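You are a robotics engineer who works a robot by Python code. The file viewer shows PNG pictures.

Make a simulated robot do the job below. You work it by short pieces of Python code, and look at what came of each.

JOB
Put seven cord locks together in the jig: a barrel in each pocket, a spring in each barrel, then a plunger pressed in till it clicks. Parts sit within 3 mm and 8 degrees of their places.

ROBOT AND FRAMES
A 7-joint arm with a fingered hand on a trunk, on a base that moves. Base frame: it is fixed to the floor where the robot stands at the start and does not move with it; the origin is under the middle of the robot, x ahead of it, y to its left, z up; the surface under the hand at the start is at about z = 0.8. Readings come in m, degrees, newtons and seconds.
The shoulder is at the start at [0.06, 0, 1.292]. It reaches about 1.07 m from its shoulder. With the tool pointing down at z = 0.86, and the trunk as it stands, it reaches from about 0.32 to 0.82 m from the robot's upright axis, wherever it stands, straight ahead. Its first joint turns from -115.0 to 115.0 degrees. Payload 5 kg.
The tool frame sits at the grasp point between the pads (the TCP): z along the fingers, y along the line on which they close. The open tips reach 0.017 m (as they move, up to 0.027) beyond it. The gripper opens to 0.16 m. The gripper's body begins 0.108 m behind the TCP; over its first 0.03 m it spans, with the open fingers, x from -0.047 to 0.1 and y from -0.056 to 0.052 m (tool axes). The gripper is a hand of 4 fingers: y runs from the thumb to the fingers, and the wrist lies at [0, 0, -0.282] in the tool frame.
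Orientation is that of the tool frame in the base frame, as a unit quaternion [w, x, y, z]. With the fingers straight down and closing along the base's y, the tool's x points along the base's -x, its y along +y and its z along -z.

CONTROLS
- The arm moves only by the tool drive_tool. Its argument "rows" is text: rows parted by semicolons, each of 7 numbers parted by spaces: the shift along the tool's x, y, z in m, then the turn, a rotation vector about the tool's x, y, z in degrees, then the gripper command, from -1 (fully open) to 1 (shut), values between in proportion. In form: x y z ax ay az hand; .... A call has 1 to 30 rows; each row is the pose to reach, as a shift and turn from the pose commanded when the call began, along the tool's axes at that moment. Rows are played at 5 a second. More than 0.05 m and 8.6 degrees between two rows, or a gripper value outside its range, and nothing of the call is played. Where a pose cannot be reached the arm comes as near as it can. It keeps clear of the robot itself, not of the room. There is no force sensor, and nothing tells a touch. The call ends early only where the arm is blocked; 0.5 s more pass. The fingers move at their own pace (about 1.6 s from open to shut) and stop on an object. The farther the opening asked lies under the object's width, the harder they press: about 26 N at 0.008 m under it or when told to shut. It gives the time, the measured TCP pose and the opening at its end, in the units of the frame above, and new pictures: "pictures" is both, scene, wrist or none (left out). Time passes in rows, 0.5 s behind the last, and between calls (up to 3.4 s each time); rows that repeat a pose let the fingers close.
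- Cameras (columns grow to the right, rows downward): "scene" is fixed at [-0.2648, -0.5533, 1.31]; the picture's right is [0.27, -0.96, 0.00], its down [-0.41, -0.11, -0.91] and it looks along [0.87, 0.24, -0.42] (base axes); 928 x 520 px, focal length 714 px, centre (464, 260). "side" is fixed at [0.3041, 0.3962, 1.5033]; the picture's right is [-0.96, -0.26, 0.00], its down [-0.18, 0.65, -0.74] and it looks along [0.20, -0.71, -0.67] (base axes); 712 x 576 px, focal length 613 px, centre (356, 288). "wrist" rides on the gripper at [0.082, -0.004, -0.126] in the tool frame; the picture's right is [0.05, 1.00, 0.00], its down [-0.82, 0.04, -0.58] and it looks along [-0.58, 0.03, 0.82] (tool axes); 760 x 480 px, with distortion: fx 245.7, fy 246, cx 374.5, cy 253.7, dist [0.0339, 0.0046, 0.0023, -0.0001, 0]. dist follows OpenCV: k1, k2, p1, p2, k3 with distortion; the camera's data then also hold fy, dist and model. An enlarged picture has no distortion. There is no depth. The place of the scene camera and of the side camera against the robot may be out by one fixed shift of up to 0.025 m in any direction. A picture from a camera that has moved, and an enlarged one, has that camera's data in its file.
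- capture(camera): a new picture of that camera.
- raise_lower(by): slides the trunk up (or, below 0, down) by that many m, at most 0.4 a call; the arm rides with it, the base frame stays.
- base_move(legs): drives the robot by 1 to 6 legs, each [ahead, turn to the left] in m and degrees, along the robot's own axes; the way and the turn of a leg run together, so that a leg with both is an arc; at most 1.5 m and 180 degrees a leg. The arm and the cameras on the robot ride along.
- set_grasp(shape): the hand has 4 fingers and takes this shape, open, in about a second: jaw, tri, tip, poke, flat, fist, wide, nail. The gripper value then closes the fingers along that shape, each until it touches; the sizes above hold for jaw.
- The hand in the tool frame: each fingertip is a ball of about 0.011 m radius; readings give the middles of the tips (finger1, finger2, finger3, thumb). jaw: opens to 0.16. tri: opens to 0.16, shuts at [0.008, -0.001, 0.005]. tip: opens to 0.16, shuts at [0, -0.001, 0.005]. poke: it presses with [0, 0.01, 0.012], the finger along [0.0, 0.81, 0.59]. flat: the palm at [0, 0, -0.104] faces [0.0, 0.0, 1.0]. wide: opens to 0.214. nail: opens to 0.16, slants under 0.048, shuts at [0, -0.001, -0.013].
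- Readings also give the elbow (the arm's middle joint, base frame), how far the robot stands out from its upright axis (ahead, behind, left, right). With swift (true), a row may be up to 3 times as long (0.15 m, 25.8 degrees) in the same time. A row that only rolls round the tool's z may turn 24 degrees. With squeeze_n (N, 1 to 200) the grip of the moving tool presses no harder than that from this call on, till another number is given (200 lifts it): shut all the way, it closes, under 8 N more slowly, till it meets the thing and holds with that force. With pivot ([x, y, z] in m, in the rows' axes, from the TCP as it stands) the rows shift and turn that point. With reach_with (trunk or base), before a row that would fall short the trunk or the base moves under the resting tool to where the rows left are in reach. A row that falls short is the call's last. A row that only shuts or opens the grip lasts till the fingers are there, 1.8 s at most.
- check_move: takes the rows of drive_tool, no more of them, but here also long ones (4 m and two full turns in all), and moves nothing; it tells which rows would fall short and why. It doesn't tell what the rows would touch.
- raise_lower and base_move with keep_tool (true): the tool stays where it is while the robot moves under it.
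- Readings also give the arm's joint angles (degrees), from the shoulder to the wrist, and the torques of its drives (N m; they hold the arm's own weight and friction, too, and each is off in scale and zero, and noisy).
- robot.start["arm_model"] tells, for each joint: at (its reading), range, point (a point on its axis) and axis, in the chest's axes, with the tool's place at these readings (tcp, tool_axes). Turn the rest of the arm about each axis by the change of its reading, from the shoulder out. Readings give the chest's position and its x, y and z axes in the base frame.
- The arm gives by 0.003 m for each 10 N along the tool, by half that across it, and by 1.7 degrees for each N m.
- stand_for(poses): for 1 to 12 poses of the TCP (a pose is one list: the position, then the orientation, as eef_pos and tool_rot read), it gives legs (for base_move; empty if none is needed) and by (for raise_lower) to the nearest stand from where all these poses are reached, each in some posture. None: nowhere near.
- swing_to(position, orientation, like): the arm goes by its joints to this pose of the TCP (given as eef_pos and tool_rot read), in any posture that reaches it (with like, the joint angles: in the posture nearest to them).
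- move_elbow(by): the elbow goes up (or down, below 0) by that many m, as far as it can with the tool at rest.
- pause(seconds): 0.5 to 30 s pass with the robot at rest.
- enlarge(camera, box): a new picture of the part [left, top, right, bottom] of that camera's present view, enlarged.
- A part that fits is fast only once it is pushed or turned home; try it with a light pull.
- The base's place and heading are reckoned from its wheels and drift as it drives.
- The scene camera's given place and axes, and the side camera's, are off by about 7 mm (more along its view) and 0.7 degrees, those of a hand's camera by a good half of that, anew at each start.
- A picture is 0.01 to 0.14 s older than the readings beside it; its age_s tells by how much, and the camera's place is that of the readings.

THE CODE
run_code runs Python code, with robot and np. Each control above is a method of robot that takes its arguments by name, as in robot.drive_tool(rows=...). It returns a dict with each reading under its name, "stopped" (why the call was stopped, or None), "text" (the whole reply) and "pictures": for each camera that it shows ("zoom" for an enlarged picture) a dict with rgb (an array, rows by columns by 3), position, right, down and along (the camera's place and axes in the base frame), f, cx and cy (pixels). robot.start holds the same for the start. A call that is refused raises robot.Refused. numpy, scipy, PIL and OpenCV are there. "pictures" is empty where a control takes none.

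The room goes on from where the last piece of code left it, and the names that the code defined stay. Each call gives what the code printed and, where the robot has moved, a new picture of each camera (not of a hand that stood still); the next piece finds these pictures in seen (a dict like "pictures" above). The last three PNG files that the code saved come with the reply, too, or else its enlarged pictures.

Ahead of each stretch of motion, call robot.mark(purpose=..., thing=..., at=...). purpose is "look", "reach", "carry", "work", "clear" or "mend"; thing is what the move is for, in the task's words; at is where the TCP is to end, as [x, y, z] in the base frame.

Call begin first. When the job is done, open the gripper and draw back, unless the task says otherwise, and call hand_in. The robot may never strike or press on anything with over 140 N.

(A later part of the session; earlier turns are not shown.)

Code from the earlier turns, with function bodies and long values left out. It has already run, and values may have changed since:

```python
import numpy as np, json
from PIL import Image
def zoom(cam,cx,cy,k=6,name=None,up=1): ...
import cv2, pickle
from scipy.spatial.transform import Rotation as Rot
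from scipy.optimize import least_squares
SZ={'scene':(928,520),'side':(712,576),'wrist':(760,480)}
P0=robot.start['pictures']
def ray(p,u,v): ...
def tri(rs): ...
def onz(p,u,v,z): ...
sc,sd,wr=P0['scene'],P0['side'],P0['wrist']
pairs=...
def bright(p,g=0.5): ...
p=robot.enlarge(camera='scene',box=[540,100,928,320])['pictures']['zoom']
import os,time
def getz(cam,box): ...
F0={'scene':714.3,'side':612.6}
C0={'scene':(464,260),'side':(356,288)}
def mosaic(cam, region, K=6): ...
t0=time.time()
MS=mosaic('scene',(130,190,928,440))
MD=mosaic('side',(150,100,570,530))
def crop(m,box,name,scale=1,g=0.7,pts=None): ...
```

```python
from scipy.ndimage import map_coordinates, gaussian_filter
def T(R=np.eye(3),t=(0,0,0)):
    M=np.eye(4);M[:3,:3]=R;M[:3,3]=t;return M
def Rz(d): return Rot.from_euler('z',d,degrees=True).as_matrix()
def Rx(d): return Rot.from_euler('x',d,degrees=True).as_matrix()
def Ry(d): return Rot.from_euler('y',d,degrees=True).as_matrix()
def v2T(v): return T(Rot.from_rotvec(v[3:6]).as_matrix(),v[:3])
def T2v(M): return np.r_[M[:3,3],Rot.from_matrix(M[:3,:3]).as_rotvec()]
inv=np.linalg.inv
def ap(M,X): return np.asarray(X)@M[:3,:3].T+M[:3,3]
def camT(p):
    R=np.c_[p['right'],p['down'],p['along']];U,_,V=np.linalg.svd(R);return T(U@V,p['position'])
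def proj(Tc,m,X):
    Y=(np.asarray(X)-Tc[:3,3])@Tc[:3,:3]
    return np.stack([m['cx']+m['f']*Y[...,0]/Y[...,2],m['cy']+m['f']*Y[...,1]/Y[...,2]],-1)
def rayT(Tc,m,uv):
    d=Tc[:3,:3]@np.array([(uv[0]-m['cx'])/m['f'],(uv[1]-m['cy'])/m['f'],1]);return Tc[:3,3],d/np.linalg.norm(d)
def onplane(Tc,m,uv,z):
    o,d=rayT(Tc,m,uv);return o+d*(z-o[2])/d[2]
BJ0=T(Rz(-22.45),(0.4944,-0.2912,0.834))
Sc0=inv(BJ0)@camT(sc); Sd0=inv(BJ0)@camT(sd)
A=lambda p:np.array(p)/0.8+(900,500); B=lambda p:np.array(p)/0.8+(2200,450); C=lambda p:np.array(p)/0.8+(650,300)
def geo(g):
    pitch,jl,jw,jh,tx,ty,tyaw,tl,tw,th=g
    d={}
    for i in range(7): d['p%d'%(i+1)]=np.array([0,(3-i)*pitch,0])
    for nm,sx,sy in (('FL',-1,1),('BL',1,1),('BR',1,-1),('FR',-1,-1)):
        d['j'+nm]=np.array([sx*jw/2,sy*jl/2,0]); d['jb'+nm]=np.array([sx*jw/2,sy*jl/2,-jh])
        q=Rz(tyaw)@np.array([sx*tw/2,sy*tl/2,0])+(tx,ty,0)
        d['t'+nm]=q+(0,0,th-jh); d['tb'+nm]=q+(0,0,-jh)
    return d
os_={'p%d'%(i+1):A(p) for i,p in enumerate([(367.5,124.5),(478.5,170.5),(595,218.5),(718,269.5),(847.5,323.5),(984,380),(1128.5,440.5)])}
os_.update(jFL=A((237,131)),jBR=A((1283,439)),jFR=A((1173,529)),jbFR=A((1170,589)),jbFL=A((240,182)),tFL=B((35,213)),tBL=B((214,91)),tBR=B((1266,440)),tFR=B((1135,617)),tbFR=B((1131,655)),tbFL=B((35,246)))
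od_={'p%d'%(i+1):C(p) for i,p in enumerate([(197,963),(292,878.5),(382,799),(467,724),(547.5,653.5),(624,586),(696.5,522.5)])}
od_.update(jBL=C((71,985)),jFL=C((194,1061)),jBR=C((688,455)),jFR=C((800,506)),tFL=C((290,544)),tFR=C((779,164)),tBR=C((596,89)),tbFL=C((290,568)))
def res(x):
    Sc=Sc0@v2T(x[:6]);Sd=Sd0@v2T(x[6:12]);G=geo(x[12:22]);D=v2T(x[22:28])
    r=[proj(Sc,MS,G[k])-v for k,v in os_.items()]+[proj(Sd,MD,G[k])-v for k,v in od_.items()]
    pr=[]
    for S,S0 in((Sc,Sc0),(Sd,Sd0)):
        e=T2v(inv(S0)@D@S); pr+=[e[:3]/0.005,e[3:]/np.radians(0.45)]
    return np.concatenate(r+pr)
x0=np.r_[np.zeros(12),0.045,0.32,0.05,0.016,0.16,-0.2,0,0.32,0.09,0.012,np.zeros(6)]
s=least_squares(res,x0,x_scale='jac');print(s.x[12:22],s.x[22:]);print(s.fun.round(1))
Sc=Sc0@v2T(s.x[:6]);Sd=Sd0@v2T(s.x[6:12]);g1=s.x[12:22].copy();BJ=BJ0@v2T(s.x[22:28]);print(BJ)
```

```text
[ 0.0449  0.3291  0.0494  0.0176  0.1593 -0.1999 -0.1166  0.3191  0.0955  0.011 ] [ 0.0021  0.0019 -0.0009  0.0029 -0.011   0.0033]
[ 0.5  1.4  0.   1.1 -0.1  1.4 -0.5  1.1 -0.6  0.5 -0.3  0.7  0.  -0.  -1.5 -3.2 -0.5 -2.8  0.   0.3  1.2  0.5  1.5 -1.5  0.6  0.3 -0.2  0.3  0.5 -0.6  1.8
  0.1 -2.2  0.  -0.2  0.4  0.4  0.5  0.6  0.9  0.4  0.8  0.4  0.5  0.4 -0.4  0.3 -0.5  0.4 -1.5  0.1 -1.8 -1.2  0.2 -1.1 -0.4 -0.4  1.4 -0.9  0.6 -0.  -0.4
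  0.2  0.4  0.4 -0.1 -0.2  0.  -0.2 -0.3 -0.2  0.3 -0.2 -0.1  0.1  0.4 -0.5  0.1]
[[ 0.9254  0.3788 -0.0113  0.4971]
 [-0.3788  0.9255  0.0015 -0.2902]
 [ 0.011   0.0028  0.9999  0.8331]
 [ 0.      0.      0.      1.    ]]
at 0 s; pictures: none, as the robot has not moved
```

```python
def prep(m,sig=0.8):
    if '_g' not in m:
        im=(m['rgb']/255.).astype(np.float32)**0.6
        m['_g']=cv2.GaussianBlur(im,(0,0),sig)
    return m['_g']
def samp(im,P):
    sh=P.shape[:-1]; Q=(P.reshape(-1,P.shape[-2],2)-0.5).astype(np.float32)
    o=cv2.remap(im,Q[...,0],Q[...,1],cv2.INTER_CUBIC,borderMode=cv2.BORDER_REPLICATE)
    return o.reshape(sh+(-1,))
def esearch(m,uv,nr,R=5,sign=0,along=1.5):
    im=prep(m); s=np.arange(-R-1,R+1.01,0.5); tg=np.c_[-nr[:,1],nr[:,0]]
    v=np.mean([samp(im,uv[:,None]+nr[:,None]*s[None,:,None]+tg[:,None]*a) for a in(-along,0,along)],0)
    gr=(v[:,2:]-v[:,:-2]); s=s[1:-1]
    g=np.linalg.norm(gr,axis=2) if np.isscalar(sign) and sign==0 else gr.sum(2)/np.sqrt(3)*(sign if np.isscalar(sign) else np.asarray(sign)[:,None])
    i=np.argmax(g[:,1:-1],1)+1; k=np.arange(len(uv))
    a,b,c=g[k,i-1],g[k,i],g[k,i+1]; den=a-2*b+c
    off=s[i]+0.5*np.clip(np.where(den<-1e-9,0.5*(a-c)/np.minimum(den,-1e-9),0),-1,1)
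    H,W=im.shape[:2]; ok=(uv[:,0]>R+3)&(uv[:,0]<W-R-3)&(uv[:,1]>R+3)&(uv[:,1]<H-R-3)&(b>=a)&(b>=c)
    return off,np.where(ok,b,0)
def sup(a,b,n,th):
    c,s=np.cos(th),np.sin(th); r=(np.abs(c/a)**n+np.abs(s/b)**n)**(-1/n)
    return np.c_[r*c,r*s,0*c]
TH=np.linspace(0,2*np.pi,48,endpoint=False)
def seg(a,b,n,lo=0.04,hi=0.96):
    t=np.linspace(lo,hi,n)[:,None];return a+(b-a)*t,np.tile((b-a)/np.linalg.norm(b-a),(n,1))
def ring(a,b,n,c,th=TH):
    P=sup(a,b,n,th);D=sup(a,b,n,th+1e-3)-P;return P+c,D/np.linalg.norm(D,axis=1)[:,None]
def static_model(g,pk,which):
    G=geo(g);L=[ring(*pk,G['p%d'%i]) for i in range(1,8)]
    E={'scene':[('jFL','jFR',60),('jBL','jBR',60),('jBR','jFR',15),('jFL','jBL',15),('tFL','tFR',60),('tBL','tBR',60),('tFR','tBR',25),('tFL','tBL',25),('jFR','jbFR',6),('tFR','tbFR',5),('tFL','tbFL',5),('jBR','jbBR',6),('tbFL','tbFR',40)],
       'side':[('jFL','jFR',60),('jBL','jBR',60),('jBR','jFR',15),('jFL','jBL',15),('tFL','tFR',60),('tBL','tBR',60),('tFR','tBR',25),('tFL','tBL',25),('jFL','jbFL',6),('tFL','tbFL',5),('tFR','tbFR',5),('jBL','jbBL',6),('tbFL','tbFR',40)],
       'wrist':[('jFL','jFR',60),('jBL','jBR',60),('jBR','jFR',15),('jFL','jBL',15),('tFL','tFR',60),('tBL','tBR',60),('tFR','tBR',25),('tFL','tBL',25)]}[which]
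    L+=[seg(G[a],G[b],n) for a,b,n in E]
    return np.vstack([l[0] for l in L]),np.vstack([l[1] for l in L])
def normals(Tc,m,P,D):
    uv=proj(Tc,m,P);t=proj(Tc,m,P+1e-4*D)-uv;t/=np.linalg.norm(t,axis=1)[:,None]+1e-12
    return uv,np.c_[t[:,1],-t[:,0]]
x=np.r_[np.zeros(12),g1,0.0083,0.0102,2.6]; x[12]=0.045
ScA,SdA=Sc.copy(),Sd.copy()
for R in (7,4,2.5,2):
    obs=[]
    for S,m,w,o in((ScA,MS,'scene',0),(SdA,MD,'side',6)):
        P,D=static_model(x[12:22],x[22:25],w);uv,nr=normals(S@v2T(x[o:o+6]),m,P,D);off,st=esearch(m,uv,nr,R)
        obs.append((uv+nr*off[:,None],nr,st>0.012))
    def res(y):
        r=[]
        for (S,m,w,o),(q,nr,ok) in zip(((ScA,MS,'scene',0),(SdA,MD,'side',6)),obs):
            P,D=static_model(y[12:22],y[22:25],w);r.append(((proj(S@v2T(y[o:o+6]),m,P)-q)*nr).sum(1)[ok])
        return np.concatenate(r+[[(y[12]-0.045)*1e7]])
    s=least_squares(res,x,x_scale='jac',loss='cauchy',f_scale=0.5);x=s.x
    print(R,len(s.fun),np.median(abs(s.fun)),(abs(s.fun)<1).mean())
print((x[12:]*1000).round(2))
Sc=ScA@v2T(x[:6]);Sd=SdA@v2T(x[6:12]);g1=x[12:22].copy();pk=x[22:25].copy()
print(Sc,Sd)
crop(MS,(1100,500,2700,1300),'a.png',0.9,pts=proj(Sc,MS,static_model(g1,pk,'scene')[0]))
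crop(MD,(650,800,1750,1750),'c.png',1,pts=proj(Sd,MD,static_model(g1,pk,'side')[0]));
```

```text
7 1399 0.08615866868637438 0.9435310936383131
4 1400 0.079679266479492 0.9557142857142857
2.5 1382 0.07681698076435407 0.9739507959479016
2 1383 0.0757265378681441 0.9797541576283442
[  45.    329.99   50.     17.84  159.88 -199.9    -7.33  319.92   95.94   11.73    8.41    9.91 2493.82]
[[ 0.6151 -0.3428  0.71   -0.6035]
 [-0.7884 -0.2622  0.5564 -0.5307]
 [-0.0046 -0.9021 -0.4316  0.4843]
 [ 0.      0.      0.      1.    ]] [[-0.7903 -0.4162  0.4496 -0.4326]
 [-0.6127  0.5286 -0.5875  0.5648]
 [ 0.0069 -0.7398 -0.6728  0.6751]
 [ 0.      0.      0.      1.    ]]
at 0 s; pictures: a.png, c.png
```

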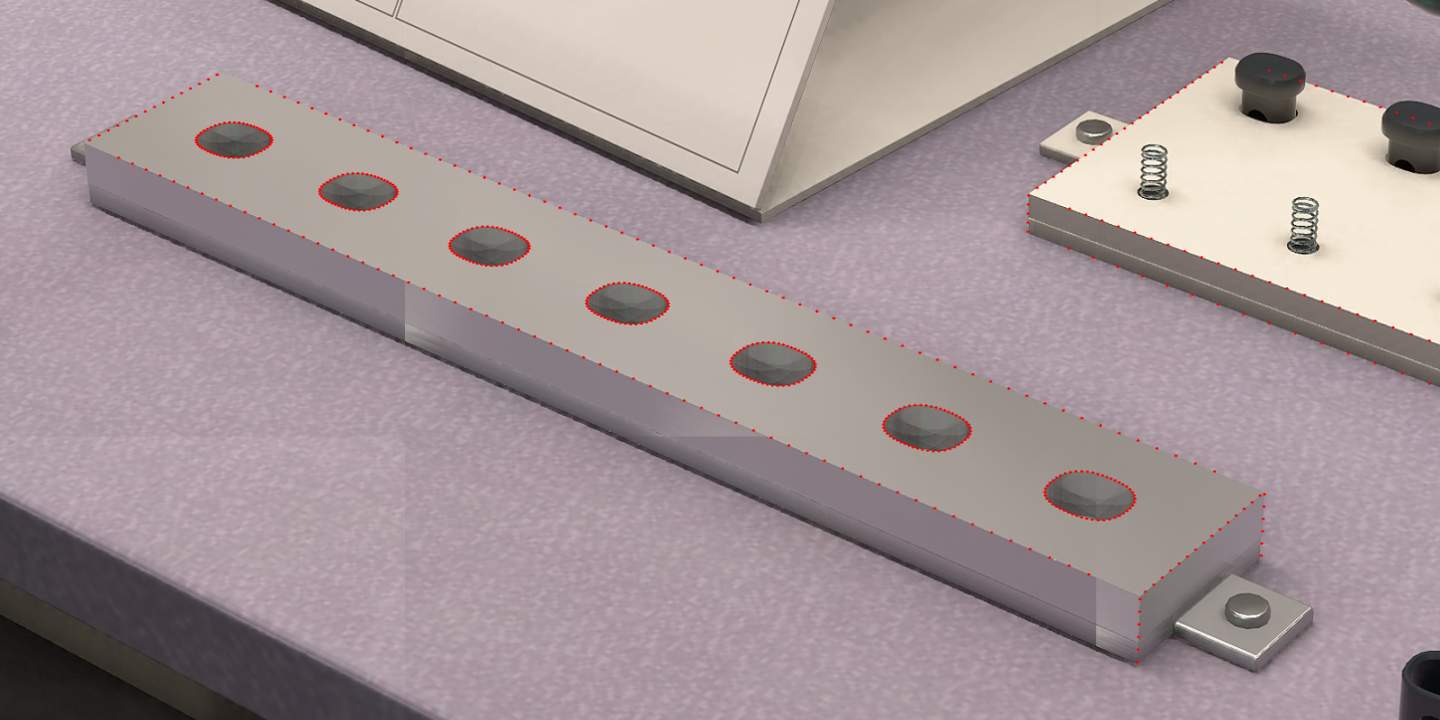

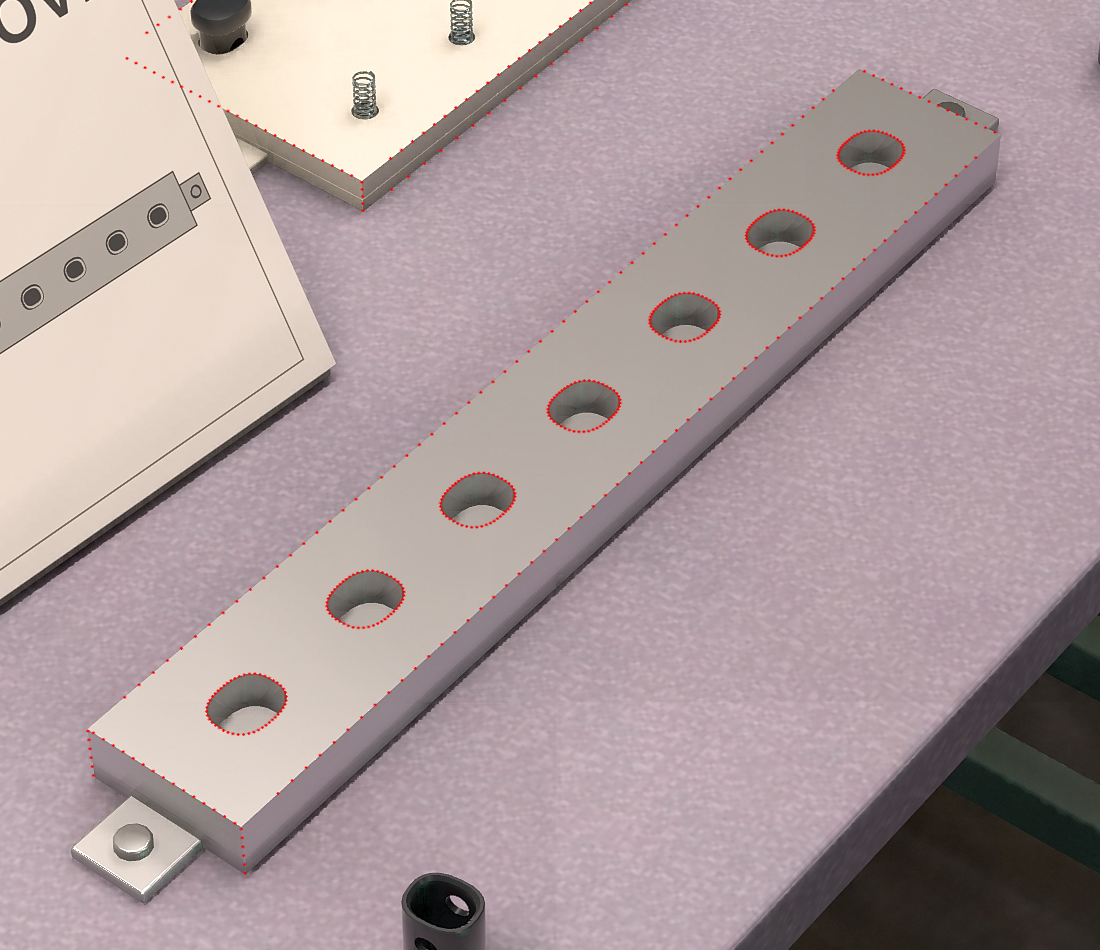

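```python
ZT=-0.0178
def look(m,S,X,w=130,h=150,scale=3,g=0.5,pts=None):
    u,v=proj(S,m,X); 
    return crop(m,(max(u-w/2,0),max(v-h/2,0),max(u-w/2,0)+w,max(v-h/2,0)+h),None,scale,g,pts)
def sheet(ims,name,cols=None):
    cols=cols or len(ims); h=max(i.shape[0] for i in ims); w=max(i.shape[1] for i in ims)
    rows=(len(ims)+cols-1)//cols; o=np.zeros((rows*h,cols*w,3),np.uint8)
    for k,i in enumerate(ims): o[k//cols*h:k//cols*h+i.shape[0],k%cols*w:k%cols*w+i.shape[1]]=i
    Image.fromarray(o).save(name)
sc_px={'BA':(211,255),'BB':(298,310),'BC':(581.5,399),'B4':(645,234),'B5':(645,254),'B6':(703,260),'B7':(725.5,277)}
Bpos={k:onplane(Sc,MS,((v[0]-130)*6,(v[1]-190)*6),ZT+0.028) for k,v in sc_px.items()}
print(Bpos)
d=np.array([0,0,-0.013])
sheet([look(MS,Sc,Bpos['BC']+d,150,230,3),look(MD,Sd,Bpos['BB']+d,130,170,4),look(MD,Sd,Bpos['BA']+d,130,170,4)],'a.png')
pl7=np.array([0.185,-0.335,0.002]);sp7=np.array([0.135,-0.335,0.0])
sheet([look(MS,Sc,pl7,150,150,4),look(MS,Sc,sp7,150,150,4),look(MD,Sd,pl7+(0,0.225,0),100,100,6),look(MD,Sd,sp7+(0,0.27,0),100,100,6)],'b.png',2)
sheet([look(MD,Sd,np.array([0,0.135,0]),110,100,6),look(MS,Sc,np.array([0,-0.135,0]),130,100,6)],'c.png',2)
```

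```text
{'BA': array([-0.0501,  0.4065,  0.0102]), 'BB': array([-0.082 ,  0.162 ,  0.0102]), 'BC': array([-0.0229, -0.2377,  0.0102]), 'B4': array([ 0.4377, -0.0966,  0.0102]), 'B5': array([ 0.3652, -0.1306,  0.0102]), 'B6': array([ 0.3989, -0.2104,  0.0102]), 'B7': array([ 0.363 , -0.2581,  0.0102])}
at 0 s; pictures: a.png, b.png, c.png
```

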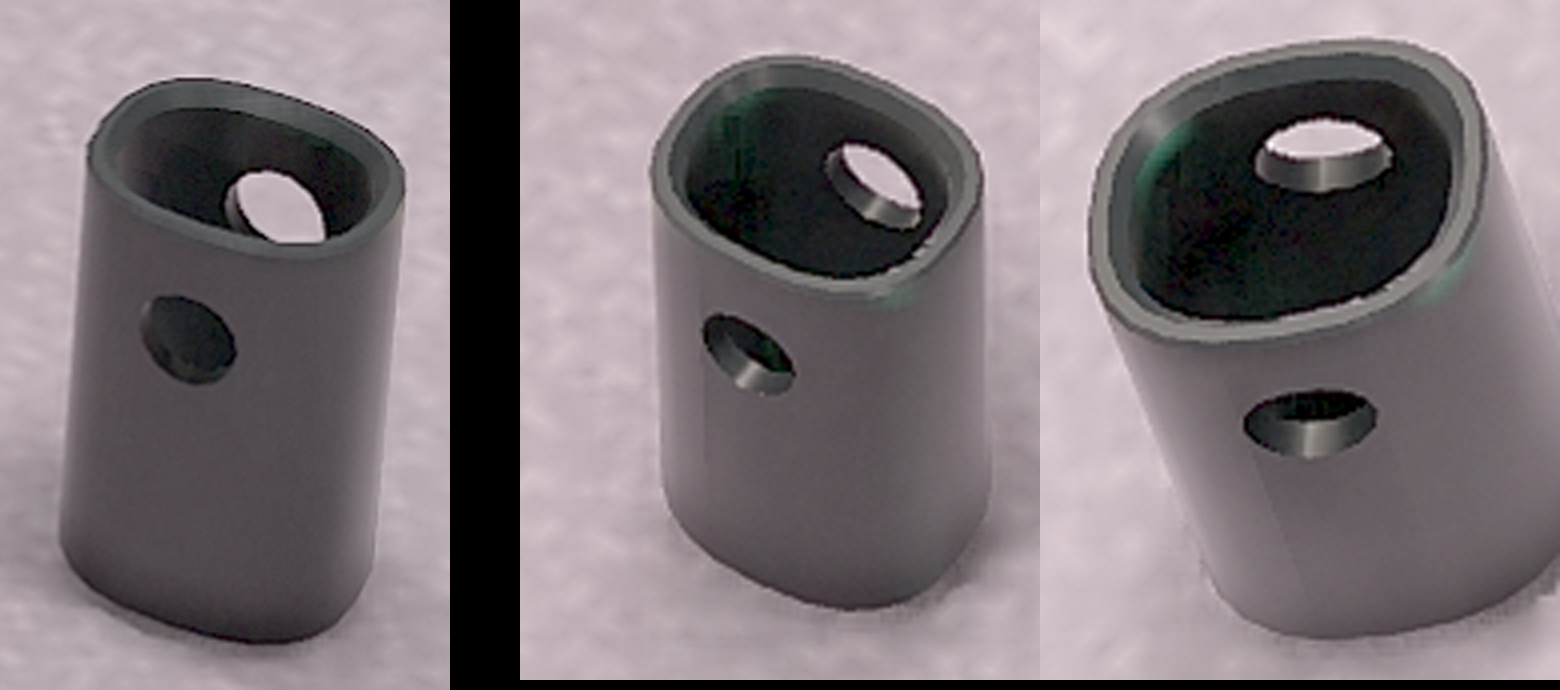

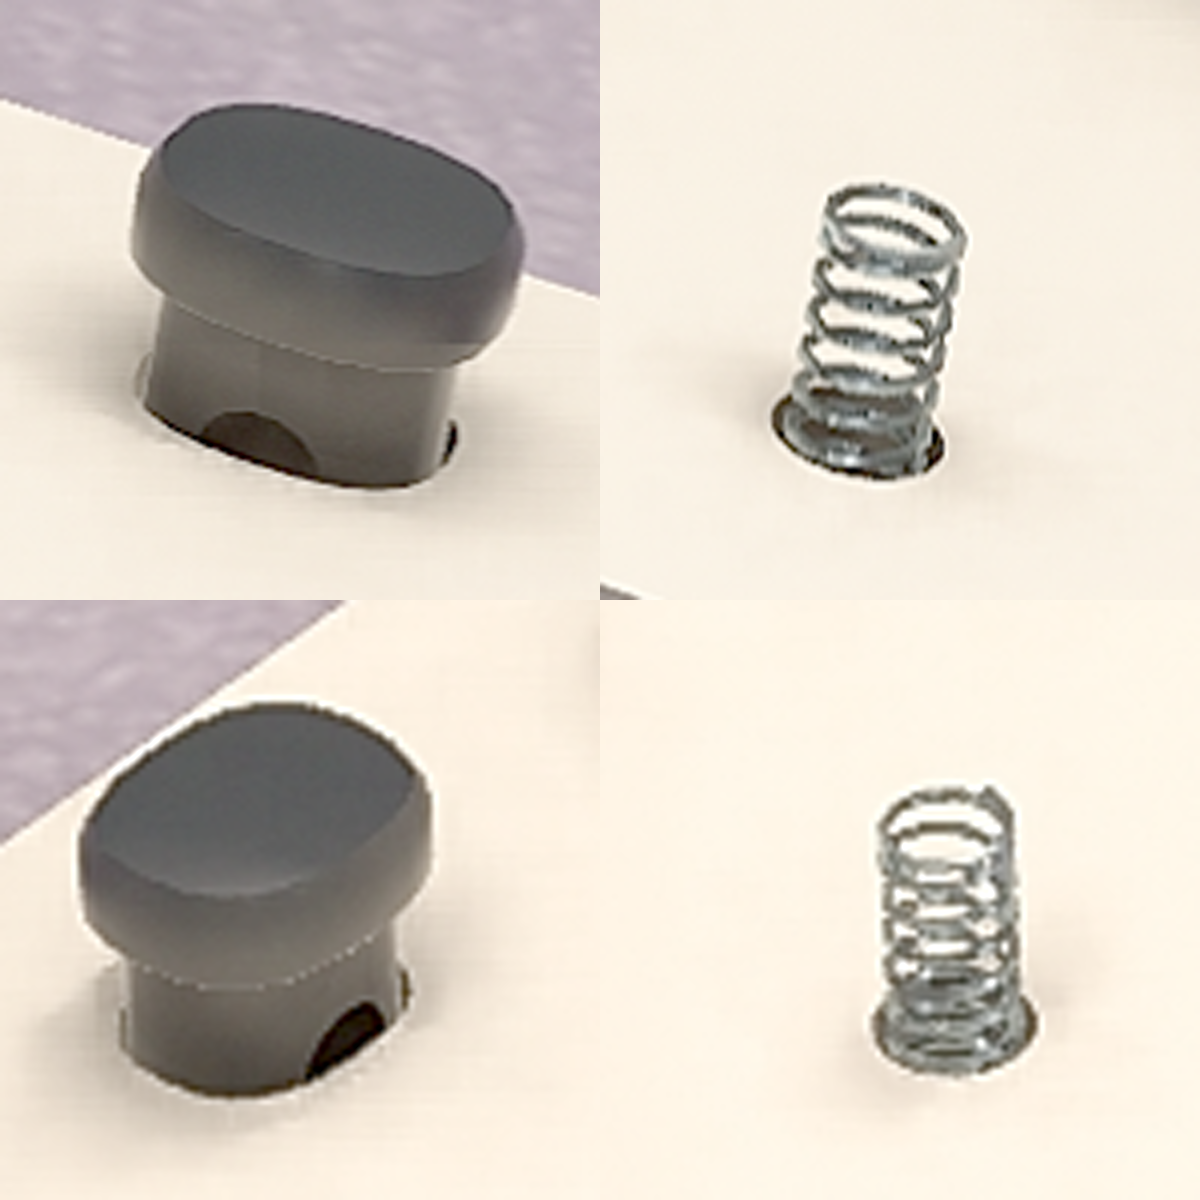

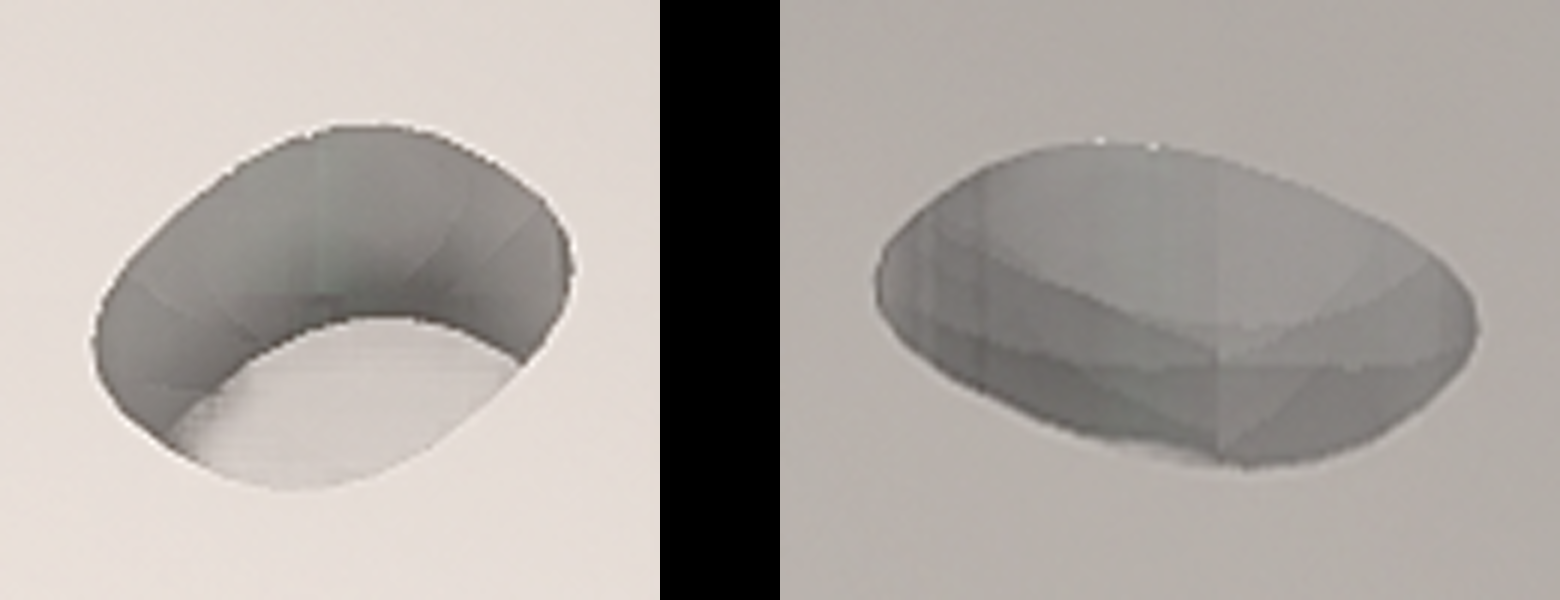

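```python
from scipy.spatial import ConvexHull
NT=96; THN=np.linspace(0,2*np.pi,NT,endpoint=False)
def rings(prof,n=2.5):
    return np.vstack([sup(a,b,n,THN)+(0,0,z) for a,b,z in prof])
def hole(a,b,zc,r,side,n=2.5,k=24):
    t=np.linspace(0,2*np.pi,k,endpoint=False);y=r*np.cos(t);z=zc+r*np.sin(t)
    return np.c_[side*a*(1-np.abs(y/b)**n)**(1/n),y,z]
def barrel(q):
    a,b,h,ch,cz,zc,r=q
    return dict(hulls=[rings([(a-ch,b-ch,0),(a,b,cz),(a,b,h-0.0003),(a-0.0002,b-0.0002,h)])],
                loops=[(hole(a,b,zc,r,s),np.array([s,0,0.])) for s in(1,-1)])
def inside(poly,uv,mar=0):
    pl=poly.astype(np.float32)
    return np.array([cv2.pointPolygonTest(pl,(float(u),float(v)),True)>mar for u,v in uv],bool)
def samples(mod,M,S,m,step=3.0):
    # returns list of (i,j,t) index samples in the stacked vertex array, image points, normals, sign
    V=np.vstack(mod['hulls']+[l[0] for l in mod['loops']]);uv=proj(S,m,ap(M,V));o=0;I=[];polys=[];own=[]
    for hi,hv in enumerate(mod['hulls']):
        idx=ConvexHull(uv[o:o+len(hv)]).vertices+o;polys.append(uv[idx]);nx=np.roll(idx,-1)
        L=np.linalg.norm(uv[nx]-uv[idx],axis=1);cs=np.r_[0,np.cumsum(L)]
        for s in np.arange(0,cs[-1],step):
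            k=np.searchsorted(cs,s,'right')-1;I.append((idx[k],nx[k],(s-cs[k])/L[k]));own.append(hi)
        o+=len(hv)
    for lv,nn in mod['loops']:
        c=ap(M,lv.mean(0));vd=S[:3,3]-c;vd/=np.linalg.norm(vd)
        if (M[:3,:3]@nn)@vd>0.3:
            for k in range(len(lv)): I.append((o+k,o+(k+1)%len(lv),0.5));own.append(-1)
        o+=len(lv)
    I=np.array(I);i,j,t=I[:,0].astype(int),I[:,1].astype(int),I[:,2:3];own=np.array(own)
    p=uv[i]*(1-t)+uv[j]*t;tg=uv[j]-uv[i];tg/=np.linalg.norm(tg,axis=1)[:,None]+1e-12;nr=np.c_[tg[:,1],-tg[:,0]]
    keep=np.ones(len(p),bool)
    if len(polys)>1:
        for hi,pl in enumerate(polys): keep&=~((own!=hi)&(own>=0)&inside(pl,p,-1))
    return i[keep],j[keep],t[keep],p[keep],nr[keep],own[keep]
def verts(mod): return np.vstack(mod['hulls']+[l[0] for l in mod['loops']])
def fit(views,objs,x0,Rs=(8,4,2.5,2),prior=None,mask=None,thr=0.02,sign=1,verbose=True,fs=0.6):
    # objs(x)-> list of (model,M,[view indices]); views: list of (S,m)
    x=np.array(x0,float)
    for R in Rs:
        obs=[]
        for oi,(mod,M,vi) in enumerate(objs(x)):
            for v in vi:
                S,m=views[v];i,j,t,p,nr,own=samples(mod,M,S,m,m.get('step',3.0));ok=np.ones(len(p),bool)
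                if mask is not None:
                    V=ap(M,verts(mod));ok=mask(oi,v,p,V[i]*(1-t)+V[j]*t,own)
                Rr=R*m.get('rs',1)
                off,st=esearch(m,p,nr,Rr,sign)
                if (own<0).any():
                    o2,s2=esearch(m,p[own<0],nr[own<0],Rr,0);off[own<0]=o2;st[own<0]=s2*1.5
                ok&=st>thr
                obs.append((oi,v,i[ok],j[ok],t[ok],(p+nr*off[:,None])[ok],nr[ok]))
        def res(y,split=False):
            O=objs(y);Vs=[ap(M,verts(mod)) for mod,M,_ in O];r=[]
            for oi,v,i,j,t,q,nr in obs:
                S,m=views[v];V=Vs[oi];r.append(((proj(S,m,V[i]*(1-t)+V[j]*t)-q)*nr).sum(1)*m.get('w',1))
            if split: return r
            return np.concatenate(r+([prior(y)] if prior else []))
        s=least_squares(res,x,x_scale='jac',loss='cauchy',f_scale=max(fs,R/4),max_nfev=30);x=s.x
    r=res(x,True)
    if verbose: print('fit',[(o[0],o[1],len(e),round(float(np.median(abs(e))),2) if len(e) else None,round(float((abs(e)<1).mean()),2) if len(e) else None) for o,e in zip(obs,r)])
    fit.obs=obs;fit.s=s;fit.r=r
    return x
def overlay(mod,M,S,m,c=(0,0,0.014),w=150,h=200,scale=2.5,g=0.5):
    return look(m,S,ap(M,np.array(c)),w,h,scale,g,pts=samples(mod,M,S,m,4)[3])
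BN=['BA','BB','BC','B4','B5','B6','B7']
yaw0={'BA':110,'BB':70,'BC':0,'B4':-20,'B5':0,'B6':20,'B7':80}
vis={'BA':[0,1],'BB':[0,1],'BC':[0,1],'B4':[0],'B5':[0],'B6':[0,1],'B7':[0,1]}
V0=[(Sc,MS),(Sd,MD)]
qb=np.array([0.008,0.0095,0.029,0.001,0.001,0.021,0.0028])
Bx={}
for k in BN:
    best=None
    for y0 in (0,45,90,135):
        x=fit(V0,lambda x:[(barrel(qb),T(Rz(x[2]),(x[0],x[1],ZT)),vis[k])],[*Bpos[k][:2],y0],Rs=(14,8,4,3),verbose=False)
        sco=(abs(fit.s.fun)<1).sum()
        if best is None or sco>best[0]: best=(sco,x)
    Bx[k]=best[1];print(k,best)
def objs(x): return [(barrel(x[:7]),T(Rz(x[10+3*i]),(x[8+3*i],x[9+3*i],x[7])),vis[k]) for i,k in enumerate(BN)]
x=fit(V0,objs,np.r_[qb,ZT,np.concatenate([Bx[k] for k in BN])],Rs=(5,4,3,2,2))
print((x[:8]*1000).round(2));print(x[8:].reshape(-1,3))
xb=x.copy()
sheet([overlay(mod,M,*V0[v],w=150,h=210,scale=2) for mod,M,vi in objs(x) for v in vi],'a.png',4)
```

```text
BA (np.int64(199), array([ -0.0518,   0.4052, 139.5324]))
BB (np.int64(204), array([ -0.0834,   0.1602, 101.0322]))
BC (np.int64(205), array([-0.0242, -0.2388, 12.9441]))
B4 (np.int64(101), array([  0.4354,  -0.0991, -40.942 ]))
B5 (np.int64(100), array([ 0.3621, -0.1336,  9.3957]))
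B6 (np.int64(177), array([  0.3936,  -0.2116, 380.8998]))
B7 (np.int64(171), array([ 0.3608, -0.2604, 92.0521]))
fit [(0, 0, 121, 0.17, 1.0), (0, 1, 166, 0.27, 0.94), (1, 0, 166, 0.15, 1.0), (1, 1, 149, 0.19, 0.97), (2, 0, 197, 0.15, 0.99), (2, 1, 102, 0.21, 1.0), (3, 0, 127, 0.11, 0.97), (4, 0, 139, 0.12, 0.96), (5, 0, 151, 0.35, 0.99), (5, 1, 114, 0.43, 0.95), (6, 0, 130, 0.38, 0.99), (6, 1, 112, 0.42, 1.0)]
[  7.87   9.36  29.7    0.43   0.8   21.7    3.09 -17.77]
[[ -0.0518   0.4053 137.0564]
 [ -0.0834   0.1602  98.0754]
 [ -0.0241  -0.2388   7.0763]
 [  0.434   -0.0997 -37.9163]
 [  0.3624  -0.1335   0.8248]
 [  0.3933  -0.2116 379.7679]
 [  0.3605  -0.2604  88.9355]]
at 0 s; pictures: a.png
```

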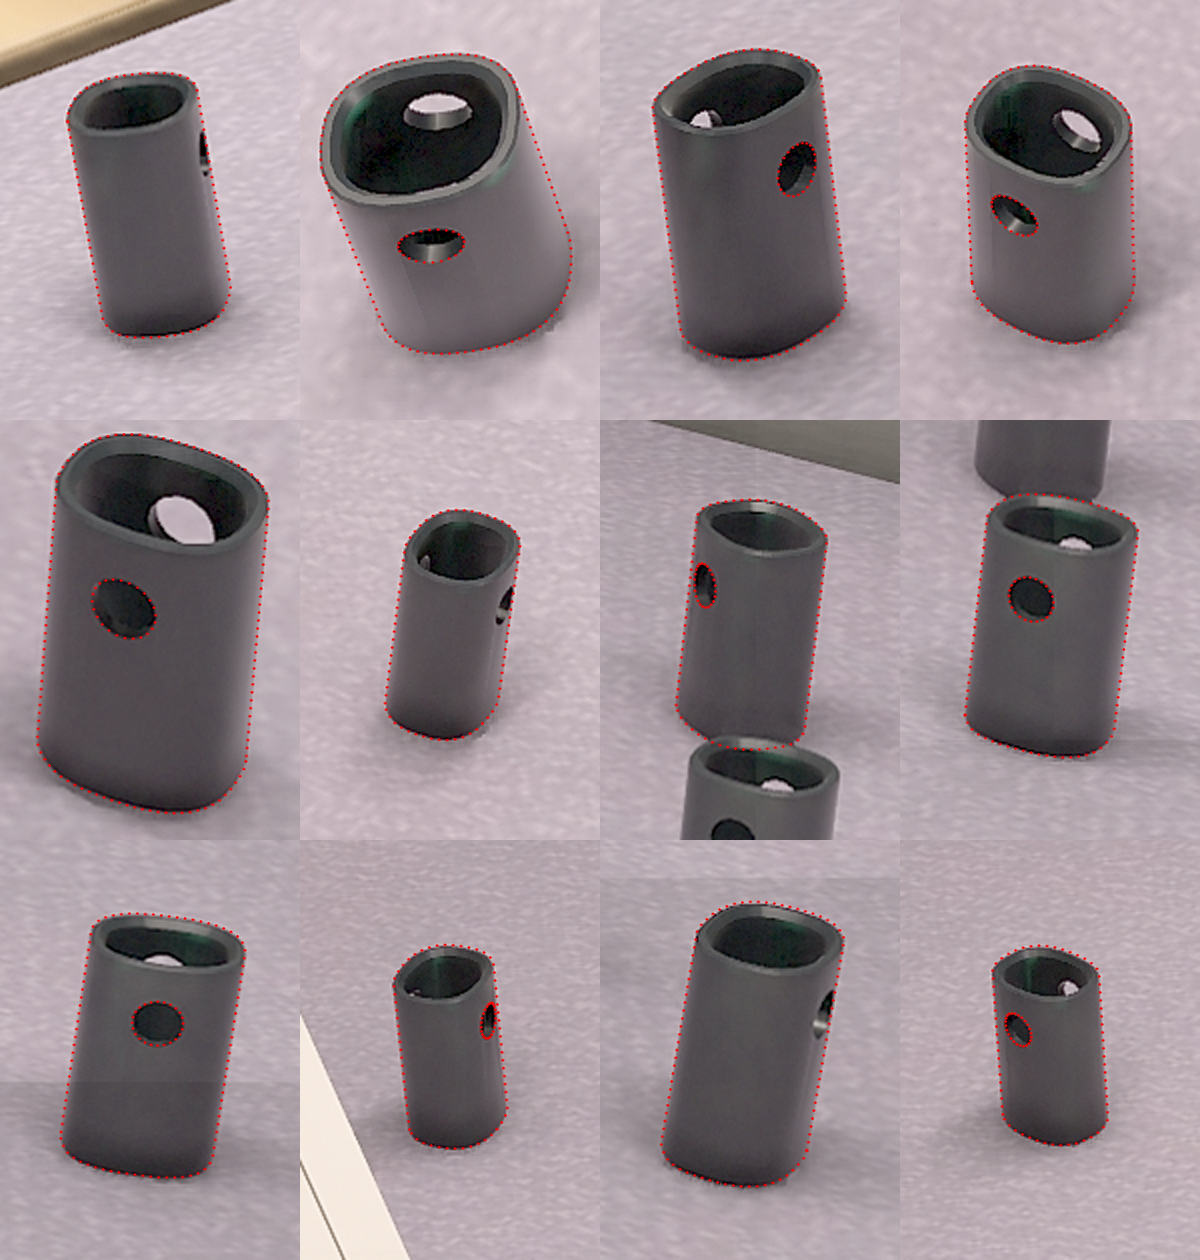

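```python
def prep(m,sig=0.8):
    if '_g1' not in m:
        m['_g1']=cv2.GaussianBlur((m['rgb']/255.).astype(np.float32),(0,0),sig)
    return m['_g1']
MS.pop('_g',None);MD.pop('_g',None)
def joint(x):
    for R in (3,2,2):
        obs=[];bo=[]
        for vi,(S,m,w,o) in enumerate(((ScA,MS,'scene',0),(SdA,MD,'side',6))):
            S=S@v2T(x[o:o+6])
            P,D=static_model(x[12:22],x[22:25],w);uv,nr=normals(S,m,P,D);off,st=esearch(m,uv,nr,R)
            obs.append((uv+nr*off[:,None],nr,st>0.012))
            for bi,k in enumerate(BN):
                if vi in vis[k]:
                    M=T(Rz(x[35+3*bi]),(x[33+3*bi],x[34+3*bi],x[32]));i,j,t,p,nr,own=samples(barrel(x[25:32]),M,S,m,4)
                    off,st=esearch(m,p,nr,R,1);ok=st>0.01
                    bo.append((vi,bi,i[ok],j[ok],t[ok],(p+nr*off[:,None])[ok],nr[ok]))
        def res(y):
            r=[];SS=[ScA@v2T(y[:6]),SdA@v2T(y[6:12])];Vb=verts(barrel(y[25:32]))
            for S,m,w,(q,nr,ok) in zip(SS,(MS,MD),('scene','side'),obs):
                P,D=static_model(y[12:22],y[22:25],w);r.append(((proj(S,m,P)-q)*nr).sum(1)[ok])
            for vi,bi,i,j,t,q,nr in bo:
                V=ap(T(Rz(y[35+3*bi]),(y[33+3*bi],y[34+3*bi],y[32])),Vb[i]*(1-t)+Vb[j]*t);r.append(((proj(SS[vi],(MS,MD)[vi],V)-q)*nr).sum(1))
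            return np.concatenate(r+[[(y[12]-0.045)*1e7]])
        s=least_squares(res,x,x_scale='jac',loss='cauchy',f_scale=0.4,max_nfev=20);x=s.x
        print(R,len(s.fun),np.median(abs(s.fun)),(abs(s.fun)<1).mean())
    return x
ScA,SdA=Sc.copy(),Sd.copy()
x=joint(np.r_[np.zeros(12),g1,pk,xb])
print(x[:12]*1000);print((x[12:33]*1000).round(2));print(x[33:].reshape(-1,3))
Sc=ScA@v2T(x[:6]);Sd=SdA@v2T(x[6:12]);g1=x[12:22].copy();pk=x[22:25].copy();qb=x[25:32].copy();ZT=x[32]
BX={k:x[33+3*i:36+3*i].copy() for i,k in enumerate(BN)}
V0=[(Sc,MS),(Sd,MD)]
```

```text
3 2647 0.09185451360218938 0.9656214582546279
2 2628 0.08879942183566714 0.9813546423135464
2 2629 0.08833053702897334 0.9798402434385698
[-0.7445  0.2309 -0.4508  0.3121  0.7685 -0.4269  0.5335  0.9589  0.1569  0.9711 -0.5321  0.7315]
[  45.    330.01   50.04   17.76  159.98 -200.02   -4.75  320.02   96.06   11.75    8.42    9.92 2491.74    7.89    9.38   29.65    0.36    0.85   21.67
    3.12  -17.7 ]
[[ -0.0518   0.4052 137.2371]
 [ -0.0834   0.1602  98.2222]
 [ -0.0242  -0.2388   7.0164]
 [  0.4348  -0.0997 -37.652 ]
 [  0.363   -0.1335   0.7784]
 [  0.3937  -0.2118 379.9564]
 [  0.3608  -0.2607  89.1638]]
at 0 s; pictures: none, as the robot has not moved
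```

```python
ZTR=-g1[3]+g1[9];print(ZTR)
def plunger(q,L):
    # origin: centre of the top face ; L shaft length drawn under the top
    a,b,hh,c1,z1,c2,z2,sa,sb=q
    head=rings([(a-c1,b-c1,0),(a,b,-z1),(a,b,-hh+z2),(a-c2,b-c2,-hh)])
    return dict(hulls=[head,rings([(sa,sb,-hh),(sa,sb,-L)])],loops=[(sup(a-c1,b-c1,2.5,TH),np.array([0,0,1.]))])
qp=np.array([0.0079,0.0094,0.006,0.001,0.0015,0.0003,0.0005,0.006,0.0075])
top7,_=tri([rayT(Sc,MS,proj(Sc,MS,pl7)+np.array([335-300,190-300])/4),rayT(Sd,MD,C((600,104)))]);print(top7,_)
def objs(x): return [(plunger(x[:9],x[9]-ZTR),T(Rz(x[12+3*i]),(x[10+3*i],x[11+3*i],x[9])),[0,1]) for i in range(7)]
x0=np.r_[qp,top7[2],np.concatenate([(top7[0],top7[1]+0.045*(6-i),0) for i in range(7)])]
def mk(oi,v,p,X,own): return X[:,2]>ZTR+0.001
x=fit(V0,objs,x0,Rs=(8,5,3,2,2),mask=mk,prior=lambda y:(y[:9]-qp)/0.001,thr=0.01)
print((x[:10]*1000).round(2));print(x[10:].reshape(-1,3))
xp=x.copy()
sheet([overlay(mod,M,*V0[v],c=(0,0,-0.006),w=130,h=130,scale=3) for mod,M,vi in objs(x)[::2] for v in vi],'a.png',4)
```

```text
-0.006017908492717092
[ 0.1881 -0.3348  0.0066] [np.float64(0.0003680083409078963), np.float64(0.00036800834090792)]
fit [(0, 0, 99, 0.1, 1.0), (0, 1, 88, 0.15, 0.94), (1, 0, 106, 0.09, 0.98), (1, 1, 88, 0.14, 0.94), (2, 0, 107, 0.1, 0.99), (2, 1, 84, 0.17, 0.96), (3, 0, 112, 0.09, 0.97), (3, 1, 86, 0.18, 0.93), (4, 0, 112, 0.07, 0.96), (4, 1, 86, 0.14, 0.95), (5, 0, 115, 0.12, 0.98), (5, 1, 84, 0.16, 0.94), (6, 0, 118, 0.12, 0.99), (6, 1, 84, 0.14, 0.95)]
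[ 7.67  9.19  4.6   0.72  1.45 16.61 -0.47  5.69  7.15  7.36]
[[ 0.1879 -0.065   0.2607]
 [ 0.188  -0.11   -0.0565]
 [ 0.188  -0.155   0.05  ]
 [ 0.188  -0.2    -0.1543]
 [ 0.188  -0.245  -0.1167]
 [ 0.188  -0.29   -0.47  ]
 [ 0.188  -0.335  -0.2391]]
at 0 s; pictures: a.png
```

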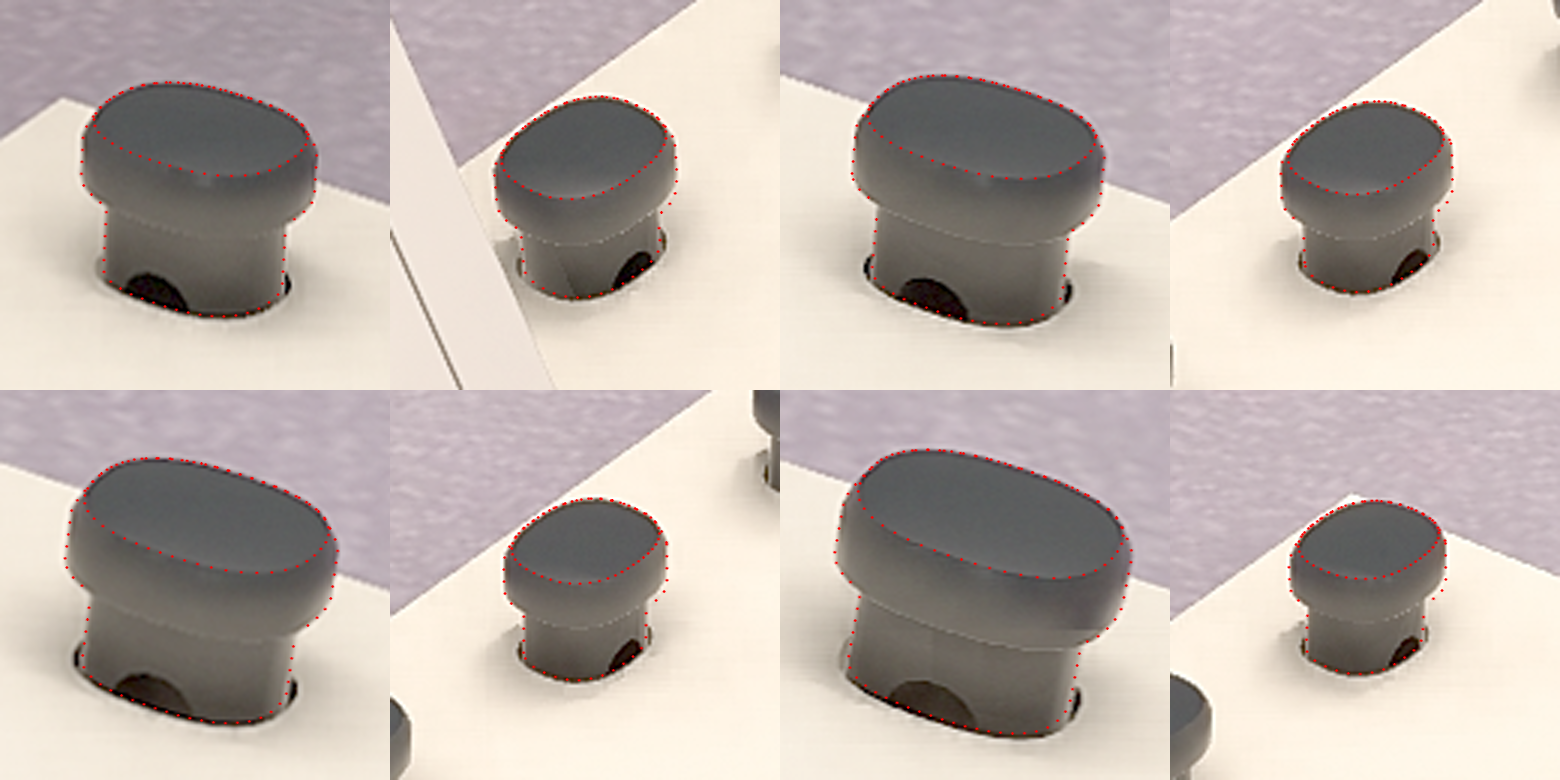

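```python
qp=np.array([0.00767,0.00919,0.005,0.00072,0.00145,0.0005,0.0005,0.00569,0.00715]);ZPL=0.00736
ims=[]
for i in (0,6):
    c=np.array([0.132,-0.065-0.045*i,0])
    Pp=np.vstack([sup(0.0035,0.0035,2,TH)+c+(0,0,0.0075),sup(0.0044,0.0044,2,TH)+c+(0,0,ZTR)])
    for S,m in V0: ims.append(look(m,S,c,90,110,4,0.8,pts=proj(S,m,Pp)))
sheet(ims,'a.png')
ims=[]
for k,v in(('BA',1),('BB',1),('BC',0)):
    S,m=V0[v];M=T(Rz(BX[k][2]),(*BX[k][:2],ZT))
    Pp=ap(M,np.vstack([sup(0.0069,0.0084,2.5,TH)+(0,0,qb[2]),sup(0.0060,0.0075,2.5,TH)+(0,0,qb[2]-0.001)]))
    ims.append(look(m,S,ap(M,[0,0,0.028]),130,110,4,0.45,pts=proj(S,m,Pp)))
sheet(ims,'b.png')
Pp=np.vstack([sup(*pk,TH)+(0,0.135,-0.012)])
sheet([look(MD,Sd,np.array([0,0.135,-0.004]),110,110,5,pts=proj(Sd,MD,Pp)),look(MS,Sc,np.array([0.112,-0.36,-0.012]),110,110,5,pts=proj(Sc,MS,np.array([[0.112,-0.36,z] for z in np.arange(-0.018,-0.005,0.001)])))],'c.png')
```

```text
at 0 s; pictures: a.png, b.png, c.png
```

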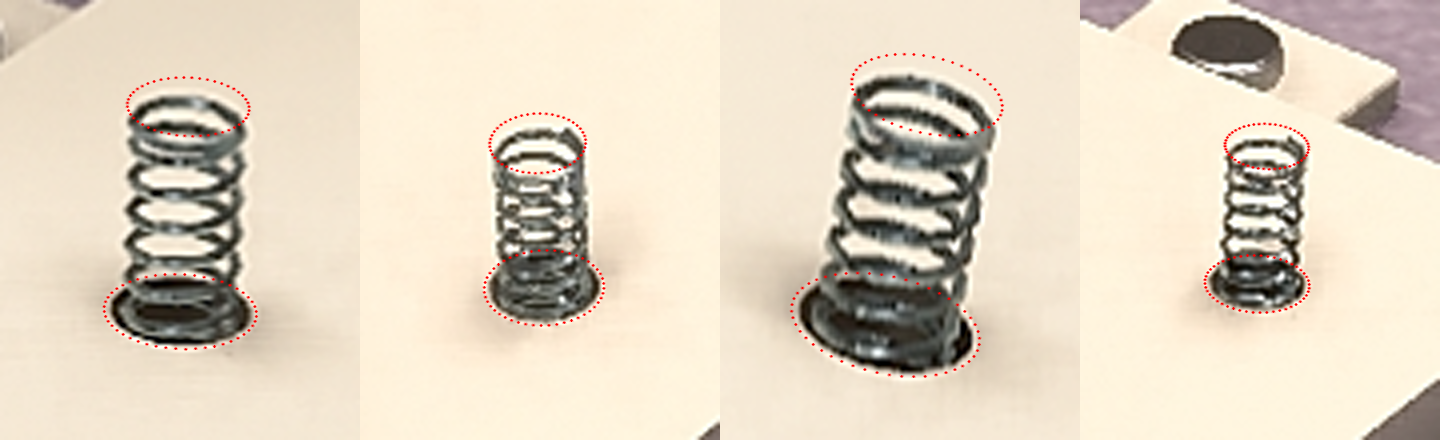

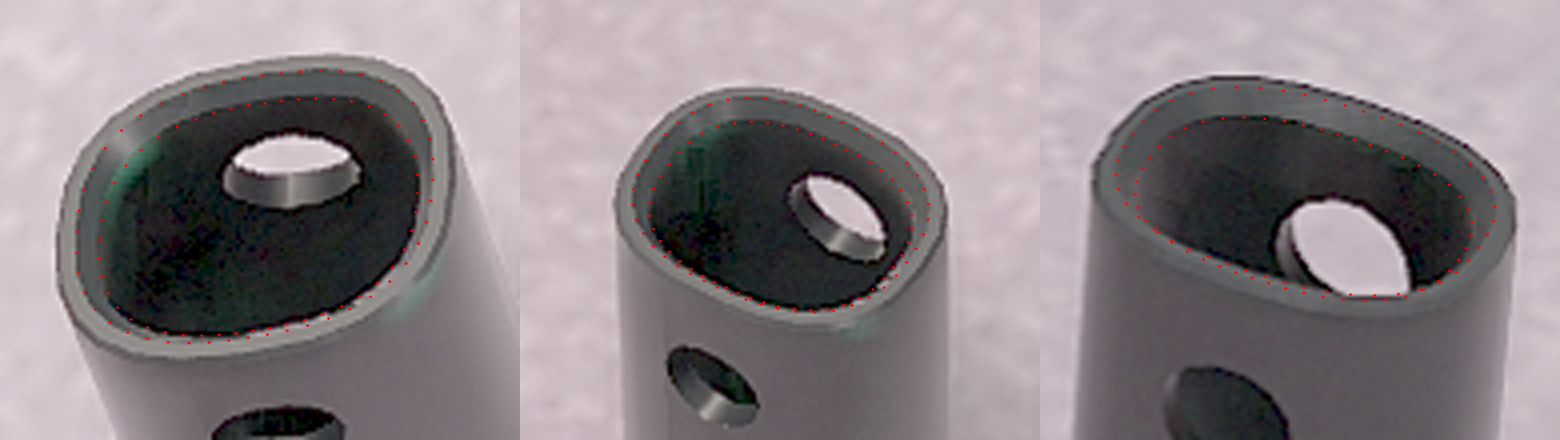

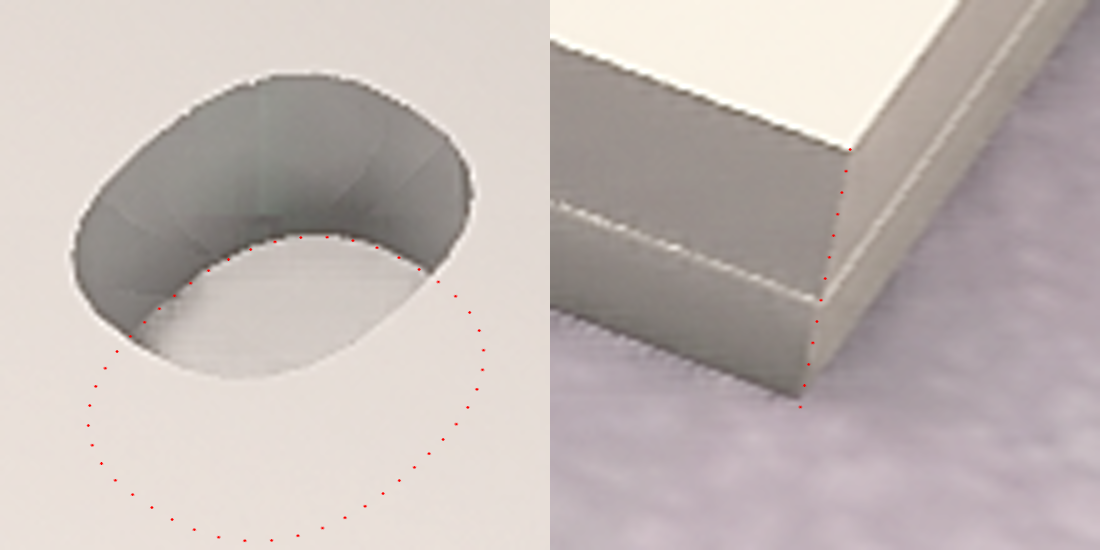

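```python
def q2T(pos,q): return T(Rot.from_quat([q[1],q[2],q[3],q[0]]).as_matrix(),pos)
def toolT(r): return q2T(r['eef_pos'],r['tool_rot'])
st=robot.start
TC0=inv(toolT(st))@camT(wr);print(TC0)
def wproj(Tc,X):
    Y=(np.asarray(X)-Tc[:3,3])@Tc[:3,:3];K=np.array([[wr['f'],0,wr['cx']],[0,wr['fy'],wr['cy']],[0,0,1]])
    return cv2.projectPoints(Y.reshape(-1,3),np.zeros(3),np.zeros(3),K,wr['dist'])[0].reshape(-1,2)
W1=getz('wrist',[300,215,500,341]);print({k:v for k,v in W1.items() if k!='rgb'})
BJ1=T(Rz(-22.26),(0.4971,-0.2902,0.8331))
P,D=static_model(g1,pk,'wrist')
crop(W1,(0,0,760,480),'a.png',1.5,0.8,proj(inv(BJ1)@camT(W1),W1,P))
S_=lambda p:((p[0]-130)*6,(p[1]-190)*6);D_=lambda p:((p[0]-150)*6,(p[1]-100)*6)
for k,(a,b) in {'cardtopR':((527,108),(235,119)),'cardtopR2':((531,109),(237,119)),'cardbotR':((455,311),(313,297)),'cardbotL':((281,235),(79,457))}.items():
    print(k,*tri([rayT(Sc,MS,S_(a)),rayT(Sd,MD,D_(b))]))
for k,a in {'cardTL':(336,69)}.items(): print(k,onplane(Sc,MS,S_(a),0.25))
for k,a in {'foot':(537,268),'tabFL':(141,277),'tabBR':(913,298),'tabF':(370,490)}.items(): print(k,onplane(Sc,MS,S_(a),ZT))
for k,a in {'tabFR':(555,203),'tabF':(222,560),'tabBR':(308,110)}.items(): print(k,onplane(Sd,MD,D_(a),ZT))
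print('robot in J',inv(BJ1)[:3,3])
```

```text
[[ 0.0536 -0.8145 -0.5776  0.0798]
 [ 0.9986  0.0436  0.0312 -0.0058]
 [-0.0002 -0.5785  0.8157 -0.1259]
 [ 0.      0.      0.      1.    ]]
{'position': array([ 0.0977, -0.6024,  1.2296]), 'right': array([-0.0516,  0.9987,  0.0002]), 'down': array([0.8147, 0.042 , 0.5785]), 'along': array([ 0.5777,  0.03  , -0.8157]), 'f': 940.1, 'cx': 283.9, 'cy': 147.7, 'age_s': 0.031}
cardtopR [0.2245 0.0061 0.2468] [np.float64(0.0003190581579445046), np.float64(0.0003190581579444256)]
cardtopR2 [0.2261 0.001  0.2451] [np.float64(0.0011068776481961264), np.float64(0.0011068776481960418)]
cardbotR [ 0.0752  0.0201 -0.016 ] [np.float64(0.003124973836266989), np.float64(0.0031249738362670557)]
cardbotL [ 0.1093  0.4359 -0.0169] [np.float64(0.0020240378058027104), np.float64(0.002024037805802725)]
cardTL [0.2517 0.4189 0.25  ]
foot [ 0.27    0.0062 -0.0177]
tabFL [-0.1319  0.4783 -0.0177]
tabBR [ 0.5197 -0.4824 -0.0177]
tabF [-0.2429 -0.1301 -0.0177]
tabFR [-0.1269 -0.484  -0.0177]
tabF [-0.1302  0.4136 -0.0177]
tabBR [ 0.5243 -0.484  -0.0177]
robot in J [-0.57    0.0803 -0.8331]
at 0 s; pictures: a.png
```

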